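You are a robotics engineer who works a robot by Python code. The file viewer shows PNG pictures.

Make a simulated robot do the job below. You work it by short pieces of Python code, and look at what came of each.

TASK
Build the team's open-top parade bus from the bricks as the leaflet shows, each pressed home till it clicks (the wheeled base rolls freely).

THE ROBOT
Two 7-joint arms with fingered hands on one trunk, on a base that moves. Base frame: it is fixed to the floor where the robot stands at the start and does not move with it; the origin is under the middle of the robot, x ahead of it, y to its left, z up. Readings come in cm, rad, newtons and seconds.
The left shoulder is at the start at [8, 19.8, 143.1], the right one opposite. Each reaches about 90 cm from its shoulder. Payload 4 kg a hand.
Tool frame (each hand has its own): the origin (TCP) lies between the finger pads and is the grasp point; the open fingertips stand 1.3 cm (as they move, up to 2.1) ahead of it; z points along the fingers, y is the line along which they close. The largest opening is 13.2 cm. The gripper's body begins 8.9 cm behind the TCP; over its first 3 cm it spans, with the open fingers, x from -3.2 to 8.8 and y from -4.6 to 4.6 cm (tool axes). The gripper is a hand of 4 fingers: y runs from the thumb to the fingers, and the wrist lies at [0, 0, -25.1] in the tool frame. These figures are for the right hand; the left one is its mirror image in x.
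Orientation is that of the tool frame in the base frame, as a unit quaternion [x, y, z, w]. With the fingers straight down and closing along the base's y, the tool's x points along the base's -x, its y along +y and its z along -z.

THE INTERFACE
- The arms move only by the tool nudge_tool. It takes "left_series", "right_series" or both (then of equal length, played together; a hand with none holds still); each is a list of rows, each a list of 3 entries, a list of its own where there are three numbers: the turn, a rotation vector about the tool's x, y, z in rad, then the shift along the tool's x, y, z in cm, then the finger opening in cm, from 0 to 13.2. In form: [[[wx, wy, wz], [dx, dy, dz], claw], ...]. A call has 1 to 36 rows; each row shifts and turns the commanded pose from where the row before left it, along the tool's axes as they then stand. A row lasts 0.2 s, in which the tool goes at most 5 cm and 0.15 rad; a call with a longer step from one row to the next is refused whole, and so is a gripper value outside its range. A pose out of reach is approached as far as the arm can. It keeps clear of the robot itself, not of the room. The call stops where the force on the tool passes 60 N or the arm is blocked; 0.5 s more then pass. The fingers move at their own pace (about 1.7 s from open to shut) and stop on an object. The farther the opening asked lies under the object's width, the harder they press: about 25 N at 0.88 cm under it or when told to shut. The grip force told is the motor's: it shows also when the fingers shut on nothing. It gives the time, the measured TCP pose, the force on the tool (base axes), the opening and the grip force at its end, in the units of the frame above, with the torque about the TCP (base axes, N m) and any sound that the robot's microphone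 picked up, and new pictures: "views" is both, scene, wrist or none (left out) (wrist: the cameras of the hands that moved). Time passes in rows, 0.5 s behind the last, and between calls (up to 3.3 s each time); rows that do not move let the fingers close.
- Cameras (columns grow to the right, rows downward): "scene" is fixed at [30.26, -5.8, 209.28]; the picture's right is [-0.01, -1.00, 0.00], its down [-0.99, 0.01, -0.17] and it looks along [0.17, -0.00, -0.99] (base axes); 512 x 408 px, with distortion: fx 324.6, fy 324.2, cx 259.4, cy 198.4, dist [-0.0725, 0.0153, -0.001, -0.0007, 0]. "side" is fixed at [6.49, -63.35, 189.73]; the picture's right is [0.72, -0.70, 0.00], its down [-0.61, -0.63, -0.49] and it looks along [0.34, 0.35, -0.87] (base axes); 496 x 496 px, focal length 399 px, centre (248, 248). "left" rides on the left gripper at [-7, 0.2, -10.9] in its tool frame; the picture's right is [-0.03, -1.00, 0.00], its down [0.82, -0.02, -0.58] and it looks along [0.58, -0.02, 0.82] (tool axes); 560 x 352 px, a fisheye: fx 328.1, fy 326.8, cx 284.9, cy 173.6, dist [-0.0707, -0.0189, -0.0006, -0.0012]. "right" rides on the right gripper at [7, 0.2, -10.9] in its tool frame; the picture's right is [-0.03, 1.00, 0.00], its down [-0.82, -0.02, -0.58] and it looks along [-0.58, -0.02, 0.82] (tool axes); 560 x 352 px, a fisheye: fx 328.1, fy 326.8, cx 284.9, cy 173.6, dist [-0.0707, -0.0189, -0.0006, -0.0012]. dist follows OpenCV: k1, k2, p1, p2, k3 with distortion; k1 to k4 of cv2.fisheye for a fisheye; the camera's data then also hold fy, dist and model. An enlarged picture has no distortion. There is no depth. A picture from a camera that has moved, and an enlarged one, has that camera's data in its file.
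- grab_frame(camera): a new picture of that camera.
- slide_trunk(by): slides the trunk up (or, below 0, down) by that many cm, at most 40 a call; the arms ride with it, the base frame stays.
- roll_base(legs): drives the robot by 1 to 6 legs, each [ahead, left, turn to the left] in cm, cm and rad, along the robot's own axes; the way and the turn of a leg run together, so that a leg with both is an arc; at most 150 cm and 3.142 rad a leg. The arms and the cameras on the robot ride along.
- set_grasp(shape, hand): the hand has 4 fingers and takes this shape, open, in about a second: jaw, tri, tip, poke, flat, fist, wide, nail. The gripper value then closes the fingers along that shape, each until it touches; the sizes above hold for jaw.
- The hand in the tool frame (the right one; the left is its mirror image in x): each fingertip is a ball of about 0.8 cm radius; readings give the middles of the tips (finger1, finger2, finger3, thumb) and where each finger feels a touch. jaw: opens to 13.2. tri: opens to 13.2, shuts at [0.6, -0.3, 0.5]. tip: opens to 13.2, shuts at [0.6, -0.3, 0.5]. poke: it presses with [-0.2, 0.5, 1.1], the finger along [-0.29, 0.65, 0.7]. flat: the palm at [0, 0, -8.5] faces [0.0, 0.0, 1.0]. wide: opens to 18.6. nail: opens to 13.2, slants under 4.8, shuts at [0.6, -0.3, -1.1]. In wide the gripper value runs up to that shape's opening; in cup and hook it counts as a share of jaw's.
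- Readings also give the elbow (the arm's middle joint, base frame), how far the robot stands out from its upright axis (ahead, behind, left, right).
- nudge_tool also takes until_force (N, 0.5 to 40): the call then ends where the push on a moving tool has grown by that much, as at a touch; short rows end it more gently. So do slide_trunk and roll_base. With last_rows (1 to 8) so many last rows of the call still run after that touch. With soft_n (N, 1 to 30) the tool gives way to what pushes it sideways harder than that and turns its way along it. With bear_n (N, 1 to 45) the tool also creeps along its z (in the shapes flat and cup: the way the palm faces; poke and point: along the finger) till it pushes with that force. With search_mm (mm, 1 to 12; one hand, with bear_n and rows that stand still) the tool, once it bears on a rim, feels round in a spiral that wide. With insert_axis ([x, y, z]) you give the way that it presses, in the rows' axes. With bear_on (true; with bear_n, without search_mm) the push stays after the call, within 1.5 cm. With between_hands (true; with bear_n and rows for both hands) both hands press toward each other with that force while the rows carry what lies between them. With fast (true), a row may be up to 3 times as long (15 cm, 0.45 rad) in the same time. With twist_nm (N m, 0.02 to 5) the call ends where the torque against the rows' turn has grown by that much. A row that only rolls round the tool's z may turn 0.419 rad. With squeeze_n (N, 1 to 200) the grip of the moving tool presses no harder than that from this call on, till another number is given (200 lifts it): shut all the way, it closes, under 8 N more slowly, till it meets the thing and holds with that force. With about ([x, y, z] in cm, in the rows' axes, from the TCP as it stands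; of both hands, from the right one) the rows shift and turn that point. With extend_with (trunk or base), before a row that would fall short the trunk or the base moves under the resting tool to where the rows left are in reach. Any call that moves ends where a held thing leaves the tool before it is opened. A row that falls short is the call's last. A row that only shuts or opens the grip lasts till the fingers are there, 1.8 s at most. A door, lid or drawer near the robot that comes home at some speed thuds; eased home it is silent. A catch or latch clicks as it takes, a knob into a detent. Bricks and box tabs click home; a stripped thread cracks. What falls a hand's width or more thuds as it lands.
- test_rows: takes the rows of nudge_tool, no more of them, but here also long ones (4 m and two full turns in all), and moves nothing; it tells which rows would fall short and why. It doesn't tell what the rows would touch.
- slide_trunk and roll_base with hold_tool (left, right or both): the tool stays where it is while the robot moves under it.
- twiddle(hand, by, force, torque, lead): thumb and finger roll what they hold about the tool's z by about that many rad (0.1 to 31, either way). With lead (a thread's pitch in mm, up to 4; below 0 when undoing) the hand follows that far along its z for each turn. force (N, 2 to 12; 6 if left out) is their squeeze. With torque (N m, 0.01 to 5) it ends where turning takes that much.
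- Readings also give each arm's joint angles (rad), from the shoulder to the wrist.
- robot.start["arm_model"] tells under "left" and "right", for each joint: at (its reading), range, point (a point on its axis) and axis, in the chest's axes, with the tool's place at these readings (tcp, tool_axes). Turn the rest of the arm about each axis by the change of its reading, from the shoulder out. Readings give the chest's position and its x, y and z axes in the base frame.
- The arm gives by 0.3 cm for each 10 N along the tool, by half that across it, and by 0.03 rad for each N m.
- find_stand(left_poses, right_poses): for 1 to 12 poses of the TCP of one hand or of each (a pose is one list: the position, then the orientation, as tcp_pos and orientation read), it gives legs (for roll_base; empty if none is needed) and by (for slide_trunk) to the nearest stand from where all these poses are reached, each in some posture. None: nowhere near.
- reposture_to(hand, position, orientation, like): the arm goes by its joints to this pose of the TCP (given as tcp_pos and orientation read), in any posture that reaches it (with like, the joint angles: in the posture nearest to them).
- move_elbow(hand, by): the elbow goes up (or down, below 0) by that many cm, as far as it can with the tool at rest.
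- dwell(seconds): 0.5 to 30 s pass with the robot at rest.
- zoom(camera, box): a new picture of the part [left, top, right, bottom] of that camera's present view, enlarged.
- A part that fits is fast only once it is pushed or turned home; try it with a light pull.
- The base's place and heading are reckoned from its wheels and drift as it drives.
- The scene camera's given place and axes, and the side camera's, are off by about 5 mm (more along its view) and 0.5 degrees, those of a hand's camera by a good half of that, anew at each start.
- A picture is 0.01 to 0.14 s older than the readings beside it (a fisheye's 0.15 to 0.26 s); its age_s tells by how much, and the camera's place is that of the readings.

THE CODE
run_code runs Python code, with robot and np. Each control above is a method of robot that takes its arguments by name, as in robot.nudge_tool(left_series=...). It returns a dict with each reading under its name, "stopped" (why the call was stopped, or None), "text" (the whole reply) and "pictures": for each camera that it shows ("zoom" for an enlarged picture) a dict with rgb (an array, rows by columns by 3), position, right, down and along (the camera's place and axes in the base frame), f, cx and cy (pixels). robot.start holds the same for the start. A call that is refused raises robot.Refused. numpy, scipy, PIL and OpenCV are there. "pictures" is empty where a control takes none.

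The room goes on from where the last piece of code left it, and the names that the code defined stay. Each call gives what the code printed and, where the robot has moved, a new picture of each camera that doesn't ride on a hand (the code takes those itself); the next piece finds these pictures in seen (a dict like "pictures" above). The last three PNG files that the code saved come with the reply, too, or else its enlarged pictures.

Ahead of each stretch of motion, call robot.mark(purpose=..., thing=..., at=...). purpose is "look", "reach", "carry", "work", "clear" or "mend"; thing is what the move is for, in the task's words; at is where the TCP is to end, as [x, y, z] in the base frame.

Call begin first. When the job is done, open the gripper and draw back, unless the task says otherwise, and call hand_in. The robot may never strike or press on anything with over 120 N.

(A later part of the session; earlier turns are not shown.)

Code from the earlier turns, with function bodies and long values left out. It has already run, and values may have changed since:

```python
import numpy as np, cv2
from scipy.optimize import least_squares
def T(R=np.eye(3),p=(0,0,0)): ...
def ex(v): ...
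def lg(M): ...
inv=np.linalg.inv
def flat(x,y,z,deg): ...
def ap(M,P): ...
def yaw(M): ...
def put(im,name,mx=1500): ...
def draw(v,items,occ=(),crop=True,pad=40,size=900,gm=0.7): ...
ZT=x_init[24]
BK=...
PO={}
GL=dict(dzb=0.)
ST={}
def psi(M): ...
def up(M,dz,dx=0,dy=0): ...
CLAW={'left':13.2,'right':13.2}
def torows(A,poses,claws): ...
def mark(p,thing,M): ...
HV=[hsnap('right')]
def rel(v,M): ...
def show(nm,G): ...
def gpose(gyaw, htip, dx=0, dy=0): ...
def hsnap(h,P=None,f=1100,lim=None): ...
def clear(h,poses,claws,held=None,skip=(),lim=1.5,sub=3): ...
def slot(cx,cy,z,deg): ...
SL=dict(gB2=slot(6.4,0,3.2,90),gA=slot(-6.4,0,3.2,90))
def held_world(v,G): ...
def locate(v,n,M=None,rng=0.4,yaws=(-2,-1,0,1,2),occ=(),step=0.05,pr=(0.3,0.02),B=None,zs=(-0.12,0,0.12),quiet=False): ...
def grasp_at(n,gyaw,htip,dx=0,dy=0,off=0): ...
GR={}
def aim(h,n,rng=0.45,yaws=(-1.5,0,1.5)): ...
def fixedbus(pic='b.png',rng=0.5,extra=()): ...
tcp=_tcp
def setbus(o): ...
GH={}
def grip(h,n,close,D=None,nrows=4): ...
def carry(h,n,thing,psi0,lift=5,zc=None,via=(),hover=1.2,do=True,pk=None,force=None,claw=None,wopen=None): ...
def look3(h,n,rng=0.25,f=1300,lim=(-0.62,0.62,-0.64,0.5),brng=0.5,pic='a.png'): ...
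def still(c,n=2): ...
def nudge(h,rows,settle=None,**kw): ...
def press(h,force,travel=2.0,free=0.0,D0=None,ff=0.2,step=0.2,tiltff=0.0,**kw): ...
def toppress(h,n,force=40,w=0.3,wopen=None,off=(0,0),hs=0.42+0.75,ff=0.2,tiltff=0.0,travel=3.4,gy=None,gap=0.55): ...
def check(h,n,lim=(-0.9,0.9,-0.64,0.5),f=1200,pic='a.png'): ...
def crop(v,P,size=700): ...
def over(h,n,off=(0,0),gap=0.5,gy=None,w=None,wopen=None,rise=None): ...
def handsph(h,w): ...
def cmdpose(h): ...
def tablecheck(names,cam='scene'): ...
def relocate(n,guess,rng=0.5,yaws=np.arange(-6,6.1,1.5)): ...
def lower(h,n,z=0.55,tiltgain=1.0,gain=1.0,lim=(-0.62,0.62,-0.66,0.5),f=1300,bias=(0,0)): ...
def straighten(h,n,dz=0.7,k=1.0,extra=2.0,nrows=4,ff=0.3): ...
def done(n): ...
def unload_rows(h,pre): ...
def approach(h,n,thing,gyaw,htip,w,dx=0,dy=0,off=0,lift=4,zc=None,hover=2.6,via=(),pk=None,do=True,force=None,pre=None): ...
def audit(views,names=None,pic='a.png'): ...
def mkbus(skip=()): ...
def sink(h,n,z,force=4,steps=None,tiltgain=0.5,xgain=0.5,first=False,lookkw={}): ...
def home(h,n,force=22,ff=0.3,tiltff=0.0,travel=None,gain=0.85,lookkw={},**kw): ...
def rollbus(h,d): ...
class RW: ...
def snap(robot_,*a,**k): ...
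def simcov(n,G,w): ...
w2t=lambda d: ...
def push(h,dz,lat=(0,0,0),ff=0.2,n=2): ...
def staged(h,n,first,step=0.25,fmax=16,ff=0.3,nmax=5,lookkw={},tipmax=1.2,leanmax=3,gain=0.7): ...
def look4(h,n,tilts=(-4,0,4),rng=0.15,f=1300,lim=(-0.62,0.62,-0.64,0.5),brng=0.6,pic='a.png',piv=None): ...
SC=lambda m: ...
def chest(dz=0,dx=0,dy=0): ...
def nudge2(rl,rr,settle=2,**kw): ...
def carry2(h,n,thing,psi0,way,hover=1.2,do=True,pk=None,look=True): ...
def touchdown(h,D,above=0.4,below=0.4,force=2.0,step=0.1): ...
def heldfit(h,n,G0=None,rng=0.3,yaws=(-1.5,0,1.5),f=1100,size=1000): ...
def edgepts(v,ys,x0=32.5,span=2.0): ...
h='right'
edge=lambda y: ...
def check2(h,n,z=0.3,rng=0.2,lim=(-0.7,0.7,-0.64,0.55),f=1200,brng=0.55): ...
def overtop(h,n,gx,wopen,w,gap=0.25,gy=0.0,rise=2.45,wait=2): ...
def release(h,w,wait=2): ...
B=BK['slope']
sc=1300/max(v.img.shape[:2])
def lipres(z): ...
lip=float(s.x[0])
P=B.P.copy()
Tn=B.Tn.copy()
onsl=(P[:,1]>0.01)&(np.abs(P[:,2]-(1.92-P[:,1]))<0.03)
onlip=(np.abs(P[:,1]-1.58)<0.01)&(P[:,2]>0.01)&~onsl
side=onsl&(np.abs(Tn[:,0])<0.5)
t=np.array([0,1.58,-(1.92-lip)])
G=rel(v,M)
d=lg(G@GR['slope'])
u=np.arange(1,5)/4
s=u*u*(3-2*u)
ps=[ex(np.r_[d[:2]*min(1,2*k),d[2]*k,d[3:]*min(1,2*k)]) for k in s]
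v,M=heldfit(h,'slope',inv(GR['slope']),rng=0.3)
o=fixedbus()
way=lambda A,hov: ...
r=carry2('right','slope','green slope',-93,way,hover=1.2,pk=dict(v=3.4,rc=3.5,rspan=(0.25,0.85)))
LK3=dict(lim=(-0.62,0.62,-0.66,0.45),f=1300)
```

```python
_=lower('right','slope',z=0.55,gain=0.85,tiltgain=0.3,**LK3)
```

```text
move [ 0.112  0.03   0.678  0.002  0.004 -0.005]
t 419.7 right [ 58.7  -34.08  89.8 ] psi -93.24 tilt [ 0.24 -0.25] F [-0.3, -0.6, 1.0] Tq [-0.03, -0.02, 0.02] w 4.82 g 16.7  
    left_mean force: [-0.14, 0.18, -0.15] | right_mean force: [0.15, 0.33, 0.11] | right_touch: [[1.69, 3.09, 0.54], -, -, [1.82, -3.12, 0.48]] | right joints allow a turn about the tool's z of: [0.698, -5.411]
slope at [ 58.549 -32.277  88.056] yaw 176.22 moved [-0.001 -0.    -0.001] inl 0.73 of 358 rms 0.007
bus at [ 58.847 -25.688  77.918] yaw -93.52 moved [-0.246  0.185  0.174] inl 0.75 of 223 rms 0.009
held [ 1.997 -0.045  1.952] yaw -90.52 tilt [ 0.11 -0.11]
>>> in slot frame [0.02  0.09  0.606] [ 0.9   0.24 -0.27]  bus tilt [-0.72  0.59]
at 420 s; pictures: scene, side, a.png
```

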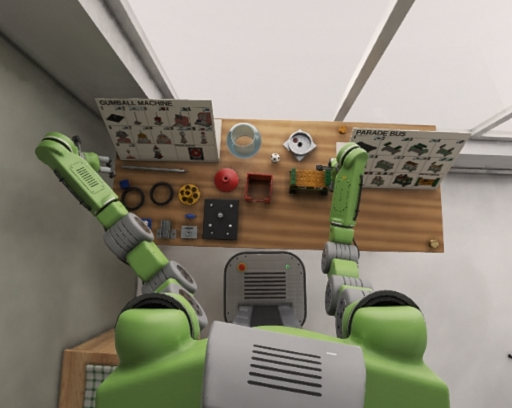

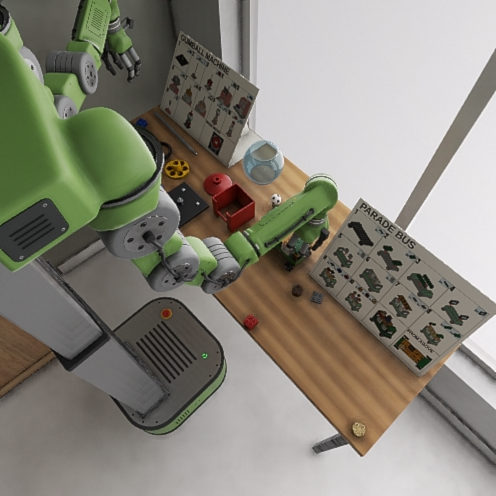

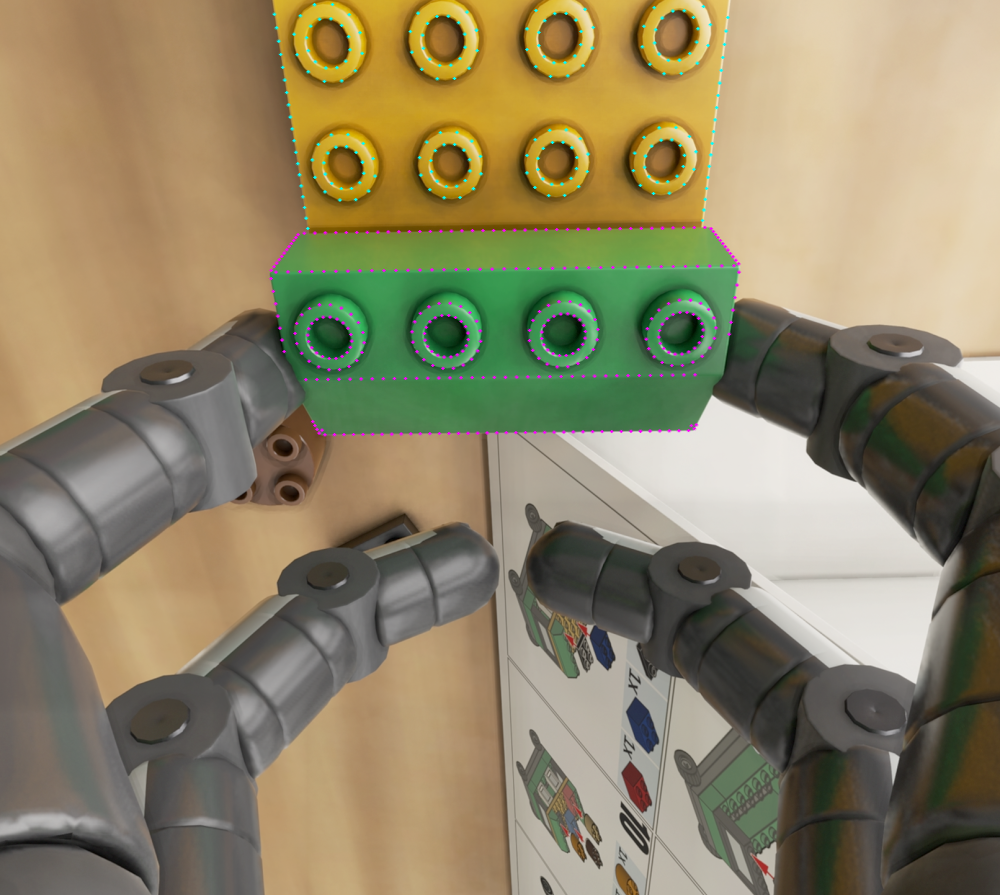

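```python
staged('right','slope',0.9,step=0.4,fmax=25,nmax=4,ff=0.22,gain=0.85,lookkw=LK3,tipmax=2.2)
```

```text
t 421.3 right [ 58.61 -34.04  89.58] psi -93.24 tilt [0.08 0.08] F [1.1, 0.6, 10.5] Tq [0.18, -0.03, -0.01] w 4.76 g 17.0  
    left_mean force: [-0.01, -0.12, 0.16] | right_mean force: [0.74, 0.24, 11.66] | right_touch: [[1.87, 3.14, 0.49], -, -, [1.86, -3.15, 0.52]] | right joints allow a turn about the tool's z of: [0.698, -5.411]
slope at [ 58.614 -31.898  87.659] yaw 176.37 moved [ 0.02  -0.005  0.113] inl 0.73 of 358 rms 0.007
bus at [ 58.904 -25.379  77.799] yaw -93.57 moved [-0.189  0.495  0.055] inl 0.75 of 229 rms 0.009
held [ 1.993 -0.025  1.838] yaw -90.37 tilt [0.26 0.01]
>>> in slot frame [0.005 0.018 0.33 ] [ 0.51  0.56 -0.06]  bus tilt [-0.7   0.62]
t 422.6 right [ 58.59 -33.9   89.31] psi -93.24 tilt [-0.07  0.41] F [0.0, -0.6, 17.1] Tq [0.28, 0.02, 0.02] w 4.8 g 16.2  
    left_mean force: [-0.4, 0.26, -0.22] | right_mean force: [0.98, 0.06, 16.98] | right_touch: [[1.81, 3.12, 0.38], -, -, [1.8, -3.19, 0.45]] | right joints allow a turn about the tool's z of: [0.698, -5.411]
slope at [ 58.577 -31.965  87.661] yaw 176.44 moved [-0.022 -0.001  0.109] inl 0.72 of 360 rms 0.007
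bus at [ 58.849 -25.467  77.801] yaw -93.51 moved [-0.243  0.406  0.057] inl 0.75 of 229 rms 0.009
held [ 1.992 -0.046  1.729] yaw -90.37 tilt [ 0.35 -0.21]
>>> in slot frame [0.004 0.018 0.316] [ 0.39  0.51 -0.05]  bus tilt [-0.75  0.49]
t 423.9 right [ 58.63 -33.86  88.52] psi -93.24 tilt [0.   0.16] F [3.3, -1.1, 8.4] Tq [0.19, -0.04, -0.04] w 4.83 g 18.5  
    left_mean force: [-0.07, 0.2, -0.17] | right_mean force: [2.78, -0.3, 10.07] | right_touch: [[1.76, 3.25, 0.38], -, -, [1.79, -3.22, 0.42]] | right joints allow a turn about the tool's z of: [0.698, -5.411]
slope at [ 58.989 -32.213  86.99 ] yaw 176.75 moved [ 0.283 -0.181  0.139] inl 0.34 of 370 rms 0.012
bus at [ 59.063 -25.528  77.752] yaw -93.46 moved [-0.03   0.345  0.009] inl 0.74 of 234 rms 0.009
held [1.828 0.246 1.589] yaw -89.99 tilt [-1.06  2.13]
>>> in slot frame [-0.235  0.193 -0.299] [-0.76  2.58  0.24]  bus tilt [-0.58  0.52]
no click
at 424 s; pictures: scene, side, a.png
```

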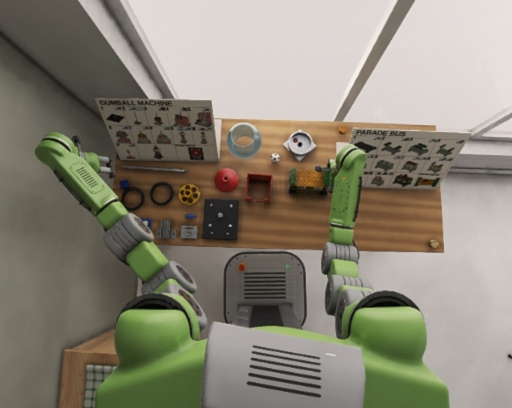

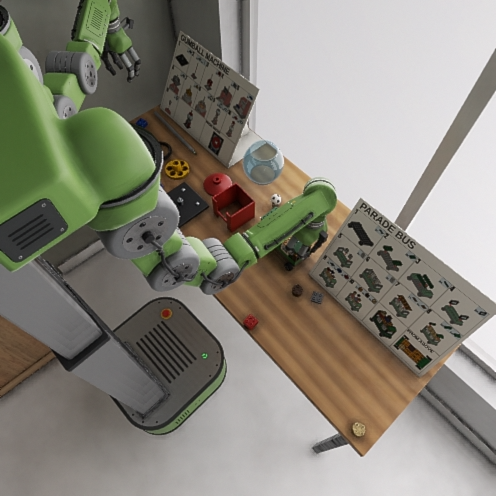

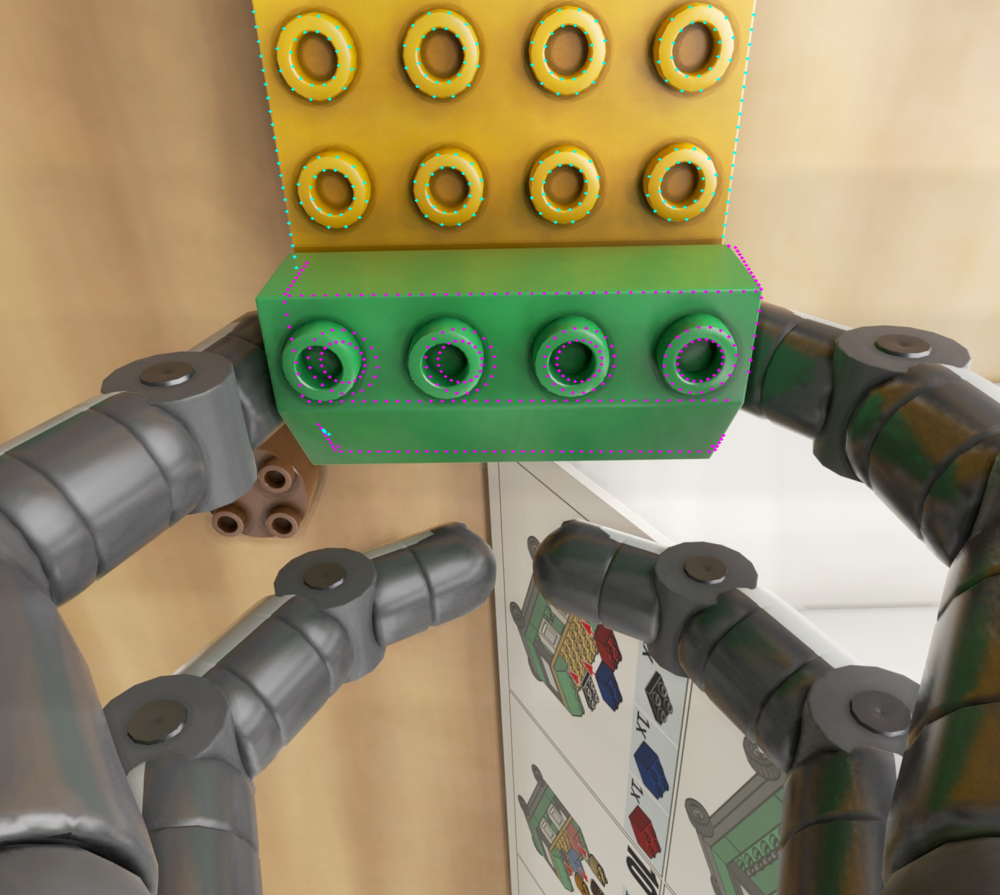

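```python
check2(h,'slope',z=0.3,rng=0.25,**LK3); GH['slope']=rel(GL['look'][0],GL['look'][1])
```

```text
bus at [ 59.063 -25.529  77.752] yaw -93.46 moved [-0.03   0.344  0.008] inl 0.75 of 231 rms 0.009
slope at [ 58.764 -32.029  87.614] yaw 176.48 moved [-0.007 -0.017  0.021] inl 0.74 of 386 rms 0.007
in hand frame [2.001 0.01  0.966] yaw -90.27 tilt [ 0.24 -0.14]
>>> in slot frame [0.007 0.018 0.329] [ 0.83  0.22 -0.07]  bus tilt [-0.49  0.81]
at 424 s; pictures: a.png
```

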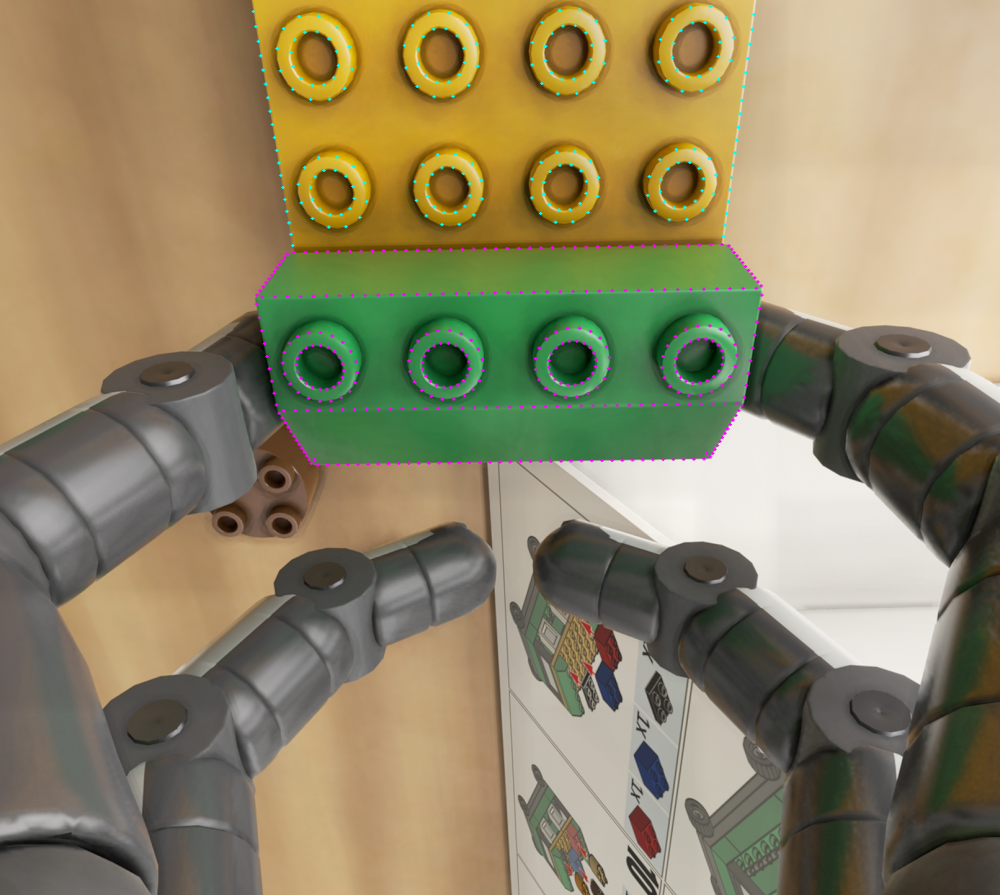

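```python
mark('work','green slope',up(tcp(h),1.9))
r=nudge(h,unload_rows(h,7.0)+still(7.0,2),settle=0); print(r['right_fingertips']); assert not r['stopped']
G=GH['slope']; d=np.array([G[0,3]-1.82,G[1,3],G[2,3]-2.86])
ps=[T(p=d*k) for k in (0.2,0.6,0.9,1)]
r=nudge(h,torows(np.eye(4),ps,[7.0]*4)); print(r['right_fingertips'])
check2(h,'slope',z=0.3,rng=0.2,**LK3)
```

```text
t 425.8 right [ 58.62 -34.    88.52] psi -93.24 tilt [ 0.56 -0.1 ] F [0.3, 0.1, 0.9] Tq [0.02, -0.02, 0.01] w 6.98 g 0.1  
    left_mean force: [-0.2, -0.03, -0.32] | right_mean force: [0.28, -0.02, -0.01] | right joints allow a turn about the tool's z of: [0.698, -5.411]
[[1.8, 4.33, 0.52], [-1.8, 4.16, 0.48], [-1.83, -4.26, 0.46], [1.93, -4.27, 0.45]]
t 427.1 right [ 58.65 -33.85  90.39] psi -93.24 tilt [ 0.48 -0.18] F [0.4, 0.0, 0.1] Tq [0.0, 0.0, 0.02] w 6.99 g 0.0  
    left_mean force: [0.19, 0.24, 0.0] | right_mean force: [0.2, 0.3, 0.04] | right joints allow a turn about the tool's z of: [0.698, -5.411]
[[1.8, 4.33, 0.52], [-1.76, 4.4, 0.58], [-1.83, -4.26, 0.46], [1.93, -4.27, 0.45]]
bus at [ 58.959 -25.433  77.891] yaw -93.46 moved [-0.133  0.44   0.147] inl 0.78 of 233 rms 0.008
slope at [ 58.616 -31.971  87.695] yaw 176.51 moved [-0.008 -0.024 -0.015] inl 0.75 of 386 rms 0.007
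in hand frame [1.841 0.041 2.83 ] yaw -90.29 tilt [-0.1  0.3]
>>> in slot frame [0.006 0.025 0.3  ] [ 0.93  0.1  -0.03]  bus tilt [-0.38  0.99]
at 427 s; pictures: scene, side, a.png
```

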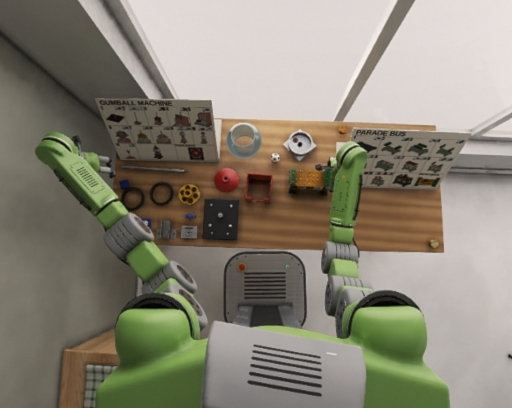

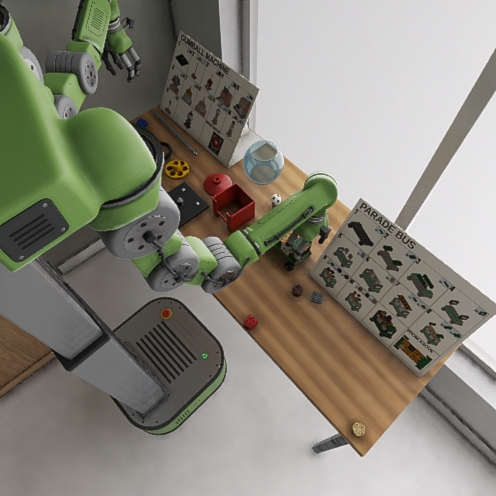

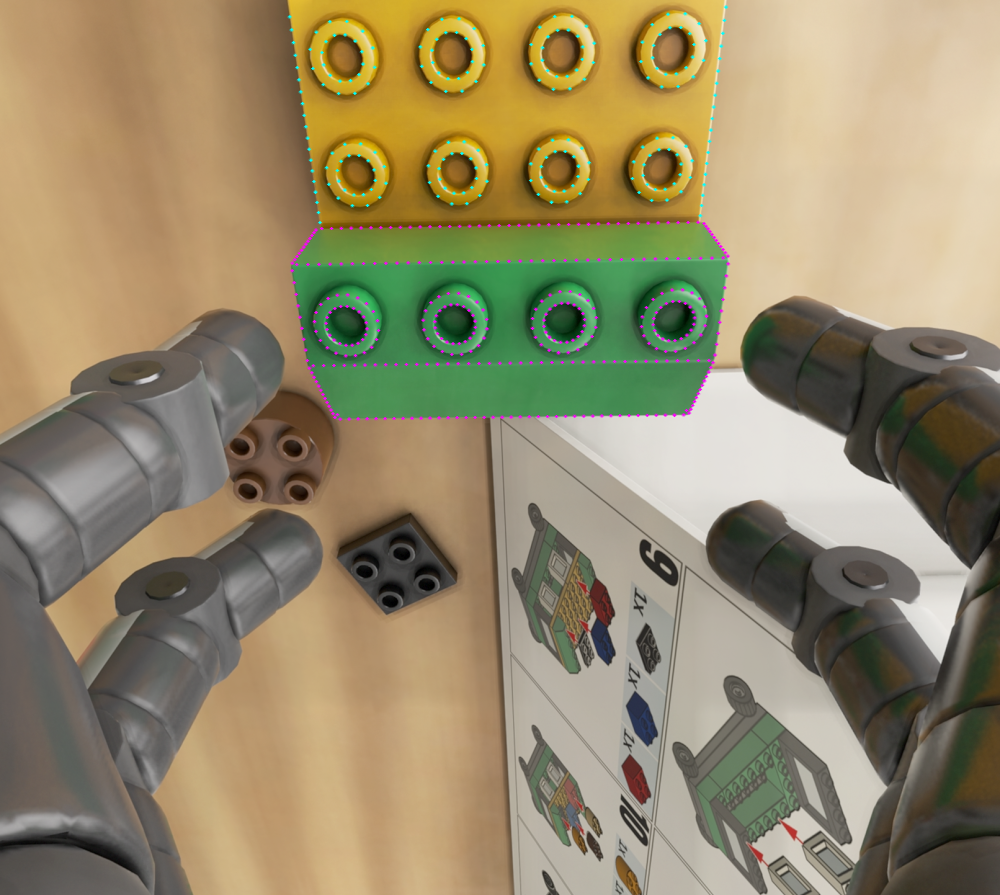

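```python
def radvec(h):
    A=tcp(h); sh=np.array(ST['chest position'])+[7.8,19.8 if h=='left' else -19.8,0]; rad=A[:3,3]-sh; rad[2]=0; return A,rad/np.linalg.norm(rad)
A,rad=radvec(h); dn=lambda s,ff=0.18:[float(k) for k in A[:3,:3].T@(np.array([0,0,-s])-rad*ff*s)]
rows=[[[0,0,0],[0,0.03,0],6.5],[[0,0,0],[0,0,0],6.0]]+[[[0,0,0],dn(s),c] for s,c in((0.15,5.6),(0.2,5.2),(0.2,4.7),(0.2,4.2))]
r=nudge(h,rows,settle=3); print(r['right_fingertips'])
check2(h,'slope',z=0.25,rng=0.25,**LK3)
```

```text
t 429.4 right [ 58.55 -33.97  90.31] psi -93.16 tilt [0.33 0.15] F [0.2, -0.5, 11.5] Tq [0.22, 0.04, -0.04] w 4.74 g 17.5  
    left_mean force: [0.45, -0.14, -0.09] | right_mean force: [-0.28, 0.09, 11.55] | right_touch: [[1.79, 3.21, 0.48], -, -, [1.79, -3.16, 0.47]] | right joints allow a turn about the tool's z of: [0.698, -5.411]
[[1.74, 3.78, 0.49], [-1.82, 1.09, 0.02], [-1.84, -1.0, -0.02], [1.78, -3.68, 0.5]]
bus at [ 58.932 -25.506  77.787] yaw -93.52 moved [-0.16   0.367  0.043] inl 0.77 of 233 rms 0.008
slope at [ 58.596 -32.055  87.594] yaw 176.48 moved [-0.004 -0.023  0.046] inl 0.73 of 354 rms 0.007
in hand frame [1.824 0.044 2.592] yaw -90.32 tilt [0.23 0.13]
>>> in slot frame [0.004 0.024 0.305] [ 0.92  0.22 -0.01]  bus tilt [-0.34  1.07]
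at 429 s; pictures: scene, side, a.png
```

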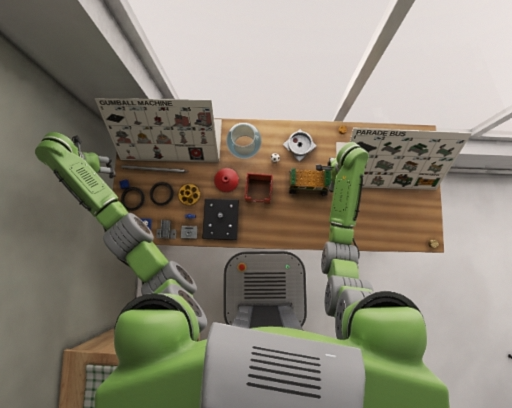

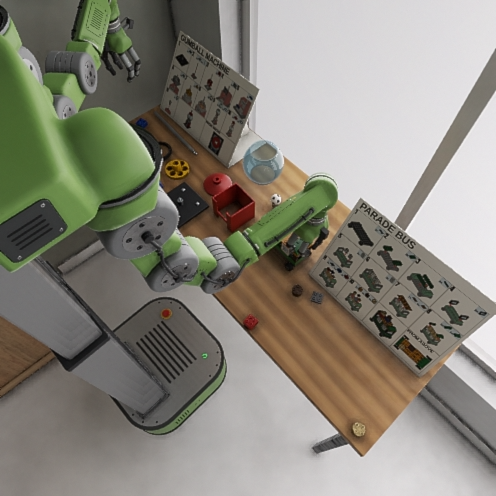

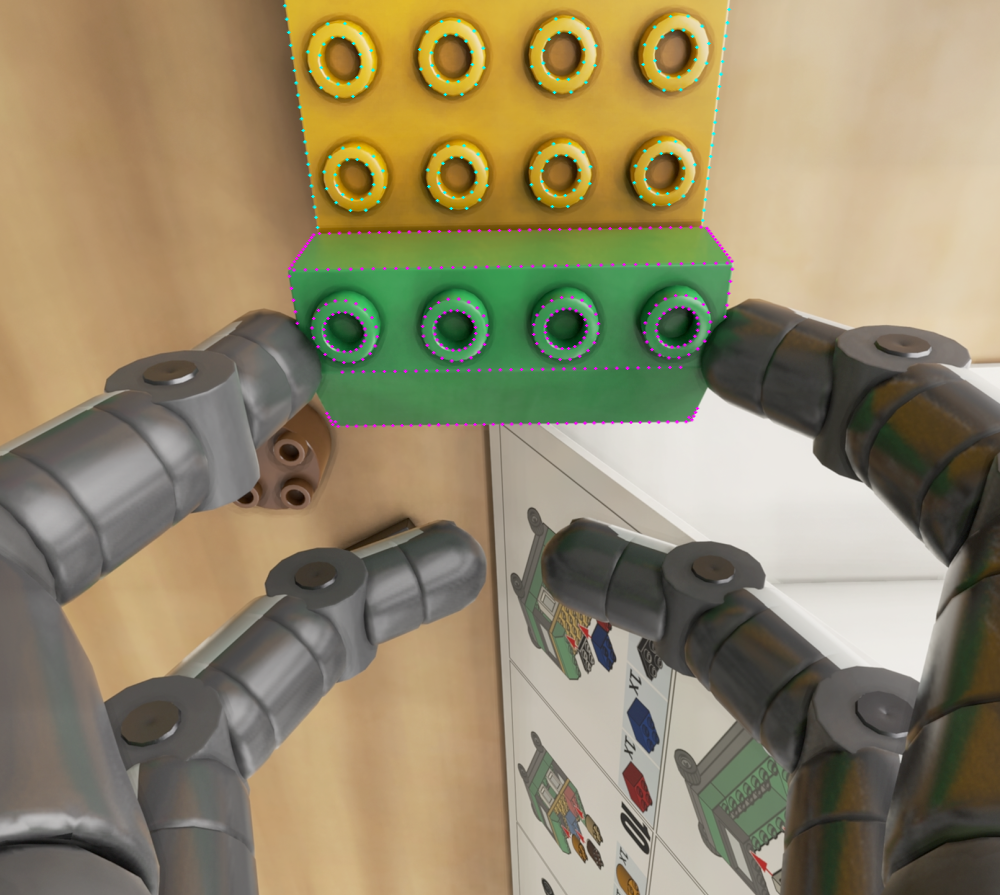

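```python
r=nudge(h,still(2.5,2),settle=0); print(r['right_fingertips'])
r,ck,F=push(h,0.7,ff=0.18,n=3); print(ck,F,r['right_fingertips'])
check2(h,'slope',z=0.15,rng=0.25,**LK3)
```

```text
t 430.0 right [ 58.5  -33.98  90.27] psi -93.16 tilt [0.33 0.15] F [0.2, 0.1, 10.3] Tq [0.2, 0.0, -0.04] w 4.61 g 24.9  
    left_mean force: [-0.38, -0.28, 0.07] | right_mean force: [1.05, -0.11, 10.8] | right_touch: [[1.84, 3.16, 0.39], -, -, [1.83, -3.12, 0.39]] | right joints allow a turn about the tool's z of: [0.698, -5.411]
[[1.78, 3.76, 0.38], [-1.8, 0.6, -0.19], [-1.85, -0.64, -0.3], [1.75, -3.58, 0.4]]
t 431.1 right [ 58.6  -33.94  89.98] psi -93.16 tilt [0.01 0.49] F [-2.5, 0.0, 22.1] Tq [0.38, 0.04, 0.02] w 4.61 g 24.6  
    left_mean force: [0.18, -0.28, 0.22] | right_mean force: [-1.64, 0.02, 21.81] | right_touch: [[1.75, 3.13, 0.45], -, -, [1.78, -3.02, 0.36]] | right joints allow a turn about the tool's z of: [0.698, -5.411]
False 21.81 [[1.78, 3.76, 0.38], [-1.8, 0.6, -0.19], [-1.85, -0.64, -0.3], [1.89, -3.57, 0.39]]
bus at [ 58.845 -25.533  77.729] yaw -93.56 moved [-0.247  0.34  -0.015] inl 0.75 of 233 rms 0.009
slope at [ 58.582 -32.035  87.543] yaw 176.48 moved [ 0.001 -0.023  0.12 ] inl 0.73 of 352 rms 0.007
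in hand frame [1.783 0.056 2.44 ] yaw -90.31 tilt [ 1.57 -0.18]
>>> in slot frame [-0.     0.022  0.274] [1.5  0.76 0.04]  bus tilt [-0.87  0.54]
at 431 s; pictures: scene, side, a.png
```

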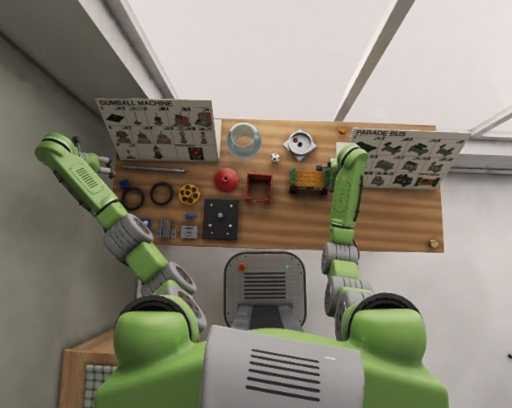

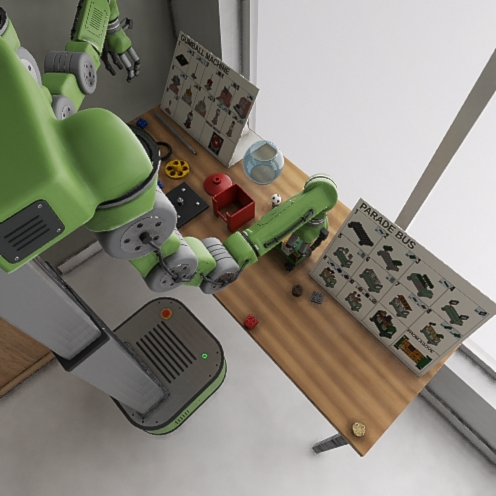

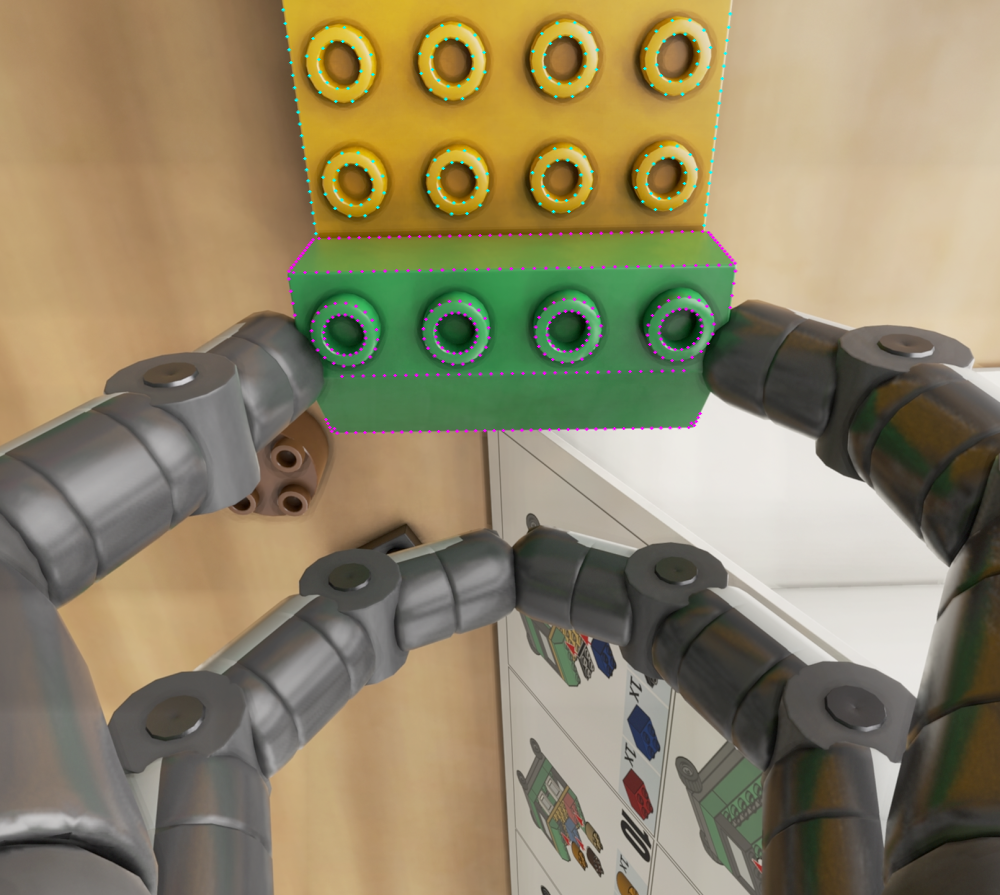

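```python
r,ck,F=push(h,0.35,ff=0.25,n=2); print(ck,F,r['right_fingertips'])
check2(h,'slope',z=0.1,rng=0.25,**LK3)
```

```text
t 432.0 right [ 58.46 -33.77  89.81] psi -93.16 tilt [-0.15  0.49] F [-0.4, -0.5, 22.6] Tq [0.4, 0.05, 0.01] w 4.61 g 25.0  
    left_mean force: [0.13, -0.09, 0.12] | right_mean force: [-0.5, 0.16, 22.61] | right_touch: [[1.8, 3.24, 0.41], -, -, [1.82, -3.12, 0.41]] | right joints allow a turn about the tool's z of: [0.698, -5.411] | heard: click
True 22.61 [[1.78, 3.76, 0.38], [-1.8, 0.6, -0.19], [-1.85, -0.64, -0.3], [1.89, -3.57, 0.39]]
bus at [ 58.897 -25.529  77.833] yaw -93.56 moved [-0.195  0.344  0.089] inl 0.75 of 233 rms 0.009
slope at [ 58.62  -32.027  87.389] yaw 176.45 moved [-0.001 -0.015 -0.084] inl 0.71 of 352 rms 0.008
in hand frame [1.817 0.061 2.416] yaw -90.29 tilt [ 0.59 -0.25]
>>> in slot frame [-0.001  0.017  0.018] [0.55 0.72 0.02]  bus tilt [-0.83  0.56]
at 432 s; pictures: scene, side, a.png
```

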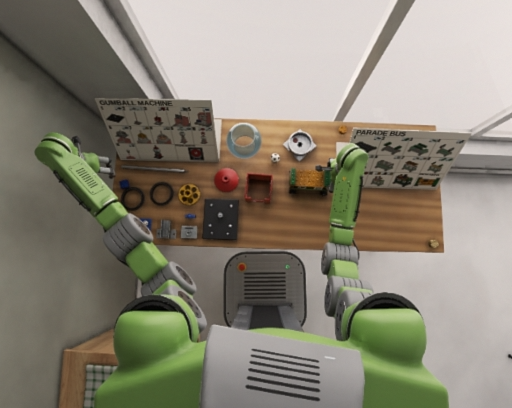

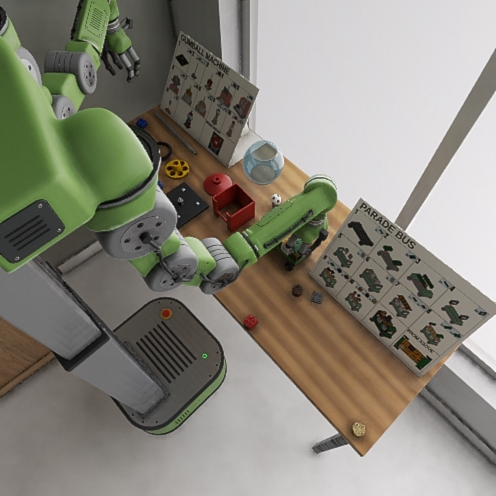

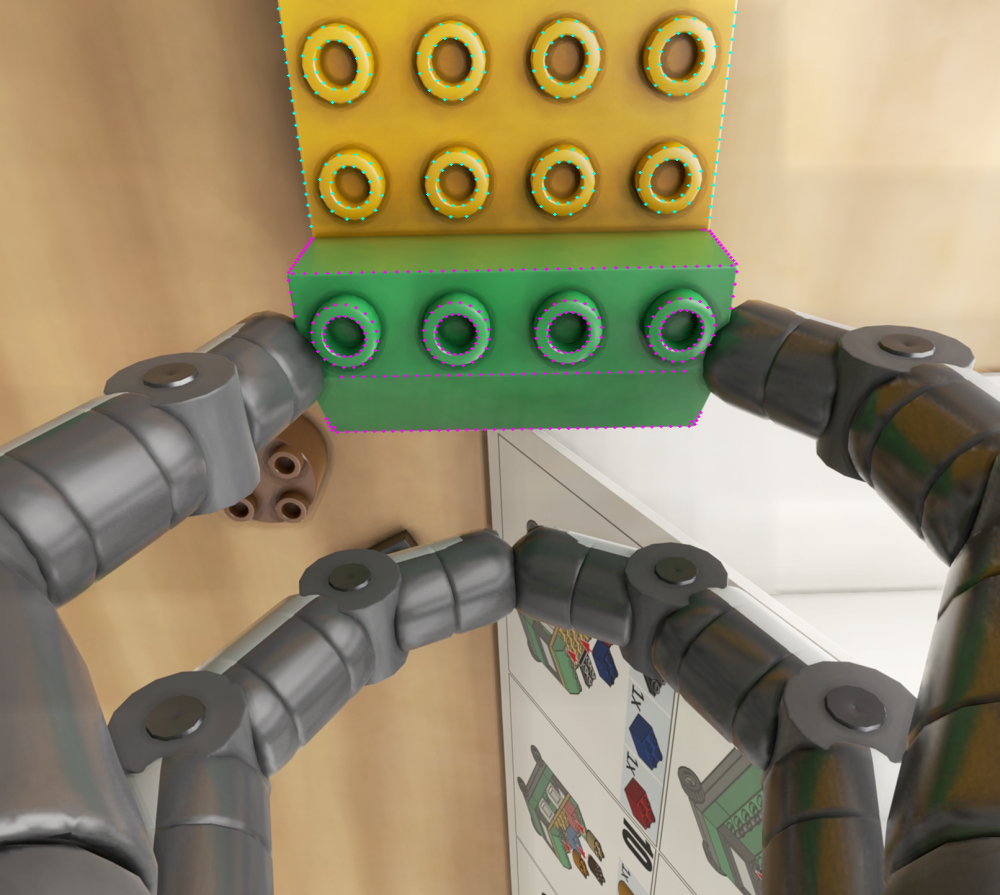

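```python
done('slope'); PO['base']=flat(58.95,-25.7,ZT,-93.56)
SL['red']=slot(-4.8,-1.6,9.6,0); SL['blk']=slot(3.2,0,9.6,0); SL['blue']=slot(-1.6,1.6,9.6,0)
SL['tan']=slot(-4.8,-1.6,11.52,0); SL['brn']=slot(-1.6,1.6,11.52,0); SL['org']=slot(3.2,0,10.24,0)
Gr=gpose(0,1.9)@T(p=[-1.8,0,0]); Mt=PO['base']@SL['red']@Gr
print(psi(Mt),clear(h,[up(Mt,2),Mt],[2.6,2.6],skip=('red',),lim=1.0),clear(h,[Mt,up(Mt,2)],[4.0,4.0],skip=('red',),lim=1.0))
GL['thing']='green slope'; release(h,7.0,wait=2)
D=approach('right','red','red 2x2 brick',0,1.9,4.4,dx=0,off=-1.95,lift=3.5,zc=86,via=[[46,-35,92]],pk=dict(rc=2.2,cspan=(0.3,0.7)))
```

```text
-93.56 {'bus:p44^': (0.46, 1, 33), 'bus:p46^': (0.46, 1, 11), 'bus:g14': (0.82, 1, 33), 'bus:p44': (0.88, 1, 33), 'bus:p46': (0.88, 1, 11)} {'bus:p44^': (0.46, 0, 33), 'bus:p46^': (0.46, 0, 11), 'bus:g14': (0.82, 0, 33), 'bus:p44': (0.88, 0, 33), 'bus:p46': (0.88, 0, 11)}
t 433.9 right [ 58.66 -33.89  89.6 ] psi -93.16 tilt [ 0.48 -0.18] F [0.1, 0.3, -0.6] Tq [-0.03, 0.01, 0.02] w 6.94 g 0.0  
    left_mean force: [0.36, 0.18, 0.18] | right_mean force: [0.05, -0.24, -0.31] | right joints allow a turn about the tool's z of: [0.698, -5.411]
[[1.87, 4.37, 0.51], [-1.78, 4.32, 0.48], [-1.83, -4.17, 0.49], [1.96, -4.39, 0.53]]
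rows 12 psi -84 way {'bus:slope': (0.13, 0, 22), 'bus:slope^': (0.43, 0, 22), 'leaflet': (1.38, 0, 14)}
at grasp {}
t 436.8 right [ 33.86 -38.51  82.67] psi -84.16 tilt [-0.17  0.15] F [-0.8, 0.5, 0.1] Tq [-0.01, -0.01, -0.04] w 4.29 g 0.1  
    left_mean force: [0.13, 0.08, 0.33] | right_mean force: [0.27, -0.34, -0.36] | right joints allow a turn about the tool's z of: [1.047, -4.712]
red at [ 33.704 -36.46   77.577] yaw -83.78 moved [ 0.005  0.055 -0.166] inl 0.69 of 285 rms 0.009
brick [2.015 0.101 5.016] yaw 0.33 tilt [-0.52 -0.55]
to go [ 0.088  0.134  2.598  0.009 -0.01  -0.006]
at 437 s; pictures: scene, side, a.png
```

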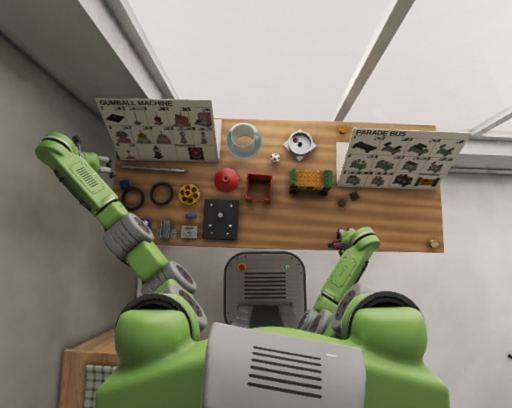

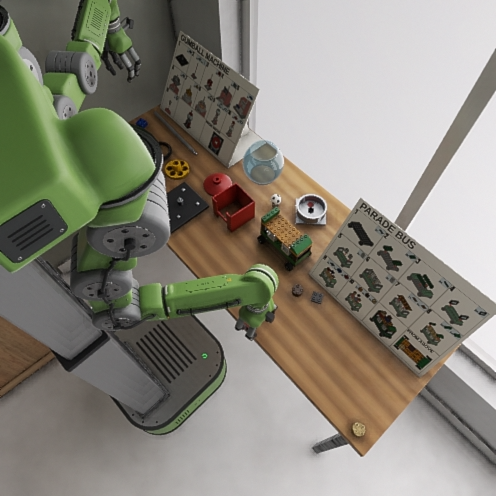

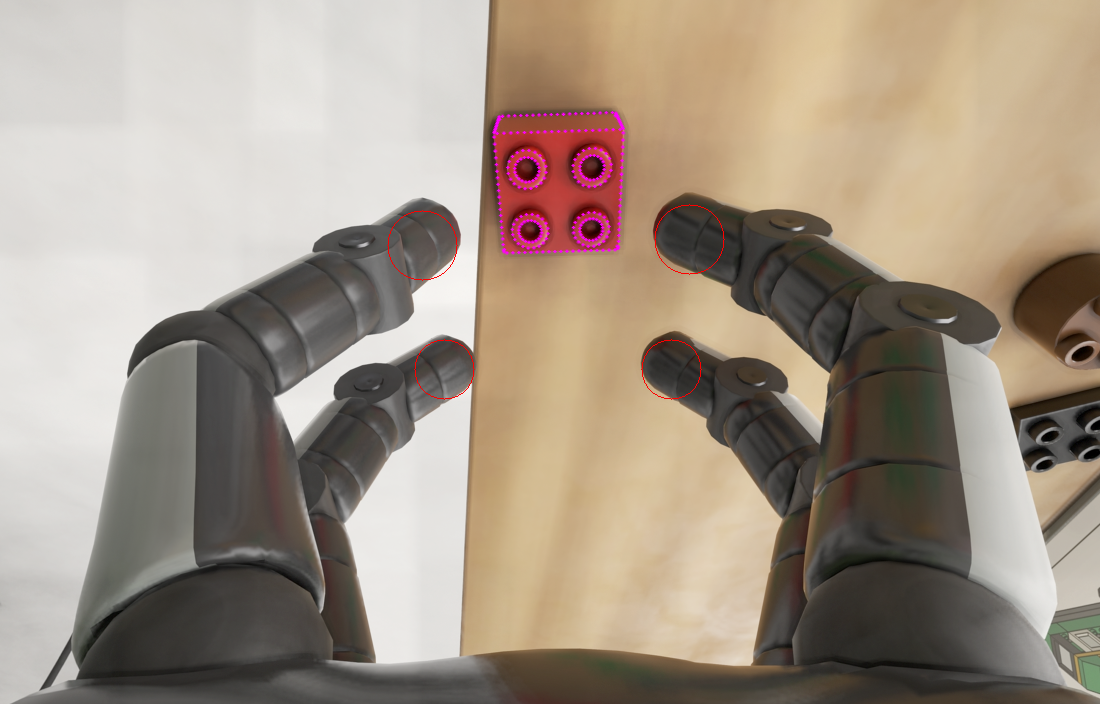

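```python
def fineaim(h,n,M0=None,rng=0.2,yaws=(0,),f=2000,pad=0.2,pr=(0.3,0.003),pic='a.png'):
    """sharper look at one piece lying flat"""
    v0=HV[-1]; M0=held_world(v0,GL['D']@inv(GR[n])) if M0 is None else M0
    q=ap(inv(v0.pose()),M0[:3,3]+[0,0,1.0]).ravel(); cx,cy=q[0]/q[2],q[1]/q[2]
    v=hsnap(h,f=f,lim=(cx-pad,cx+pad,max(cy-pad,-0.66),cy+pad)); M,m=locate(v,n,flat(M0[0,3],M0[1,3],M0[2,3],yaw(M0)),rng=rng,yaws=yaws,pr=pr); G=rel(v,M); show('G',G)
    GL['D']=G@GR[n]; print('to go',lg(GL['D'])); put(draw(v,[(BK[n],M)],crop=False,size=700),pic); return G
G=fineaim(h,'red')
def pinch(h,n,claws,D=None,k=4,settle=2,**kw):
    d=lg(GL['D'] if D is None else D); u=np.arange(1,k+1)/k; s=u*u*(3-2*u)
    ps=[ex(np.r_[d[:2]*min(1,2*a),d[2]*a,d[3:]*min(1,2*a)]) for a in s]
    r=nudge(h,torows(np.eye(4),ps,[CLAW[h]]*k)+still(CLAW[h],1)+[[[0,0,0],[0,0,0],c] for c in claws],settle=settle,**kw); print(r[h+'_fingertips'])
    return heldfit(h,n,inv(GR[n]),rng=0.3,yaws=(-3,-1.5,0,1.5,3),f=1400)
```

```text
red at [ 33.717 -36.439  77.602] yaw -83.74 moved [0.013 0.021 0.025] inl 0.73 of 285 rms 0.008
G [2.034 0.116 4.992] yaw 0.36 tilt [-0.19 -0.26]
to go [ 0.095  0.136  2.583  0.003 -0.004 -0.006]
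at 437 s; pictures: a.png
```

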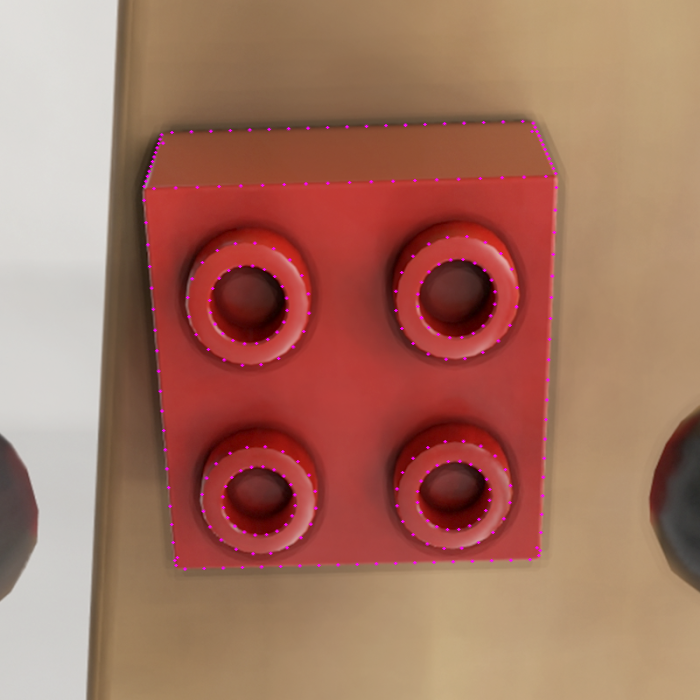

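```python
v,M=pinch(h,'red',(3.8,3.2,2.6,2.0,1.2))
o=fixedbus(); setbus(o); GL['w']=2.5
way=lambda A,hov:[T(p=[0.5,0,5])@A,[48,-27,93],[hov[0,3],hov[1,3]-0.5,93.6],T(p=[0,-0.3,0])@hov]
carry2('right','red','red 2x2 brick',-93,way,hover=1.2,do=False,pk=dict(v=3.4,rc=3,rspan=(0.2,0.8)))
```

```text
t 439.9 right [ 33.94 -38.35  80.3 ] psi -83.68 tilt [0. 0.] F [0.0, -0.4, 0.2] Tq [0.02, -0.01, 0.01] w 2.47 g 25.2  
    left_mean force: [-0.04, 0.02, 0.21] | right_mean force: [-0.04, -0.05, 0.15] | right_touch: [[1.81, 1.58, 0.42], -, -, [1.76, -1.53, 0.36]] | right joints allow a turn about the tool's z of: [1.047, -4.887]
[[1.82, 2.07, 0.33], [-1.83, 0.48, -0.08], [-1.81, -0.54, -0.06], [1.9, -1.98, 0.36]]
red at [ 33.685 -36.381  77.746] yaw -83.84 moved [ 0.027  0.121 -0.027] inl 0.76 of 260 rms 0.007
held [2.067 0.04  2.428] yaw -0.19 tilt [-0.23 -0.3 ]
bus at [ 59.041 -25.83   77.937] yaw -93.61 moved [ 0.091 -0.13   0.193] inl 0.69 of 2823 rms 0.021
bus at [ 59.041 -25.9    77.87 ] yaw -93.61 moved [ 0.091 -0.2    0.126] inl 0.71 of 2877 rms 0.016
bus [ 59.094 -25.859 -93.619   0.014]
rows 14 psi -93 way {'bus:g14': (0.34, 13, 56), 'bus:g14^': (0.65, 13, 58), 'bus:p44^': (0.78, 13, 58)}
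at seat {'bus:p46^': (0.48, 1, 11), 'bus:p44^': (0.5, 1, 33), 'bus:p46': (0.9, 1, 11), 'bus:p44': (0.92, 1, 33)}
[[ 34.  -38.4  80.8 -83.7]
 [ 34.1 -38.4  82.3 -83.7]
 [ 34.7 -38.1  84.6 -83.7]
 [ 36.7 -36.4  86.5 -83.7]
 [ 39.1 -34.5  87.9 -84.7]
 [ 41.4 -32.5  89.3 -86.7]
 [ 43.8 -30.5  90.6 -88.6]
 [ 46.3 -28.6  91.8 -90.5]
 [ 49.1 -26.9  92.7 -92.4]
 [ 52.1 -25.5  93.2 -93.4]
 [ 55.2 -24.4  93.3 -93.4]
 [ 57.4 -23.6  92.8 -93.4]
 [ 57.6 -23.4  91.4 -93.4]
 [ 57.6 -23.3  91.  -93.4]]
at 440 s; pictures: scene, side, a.png, b.png
```

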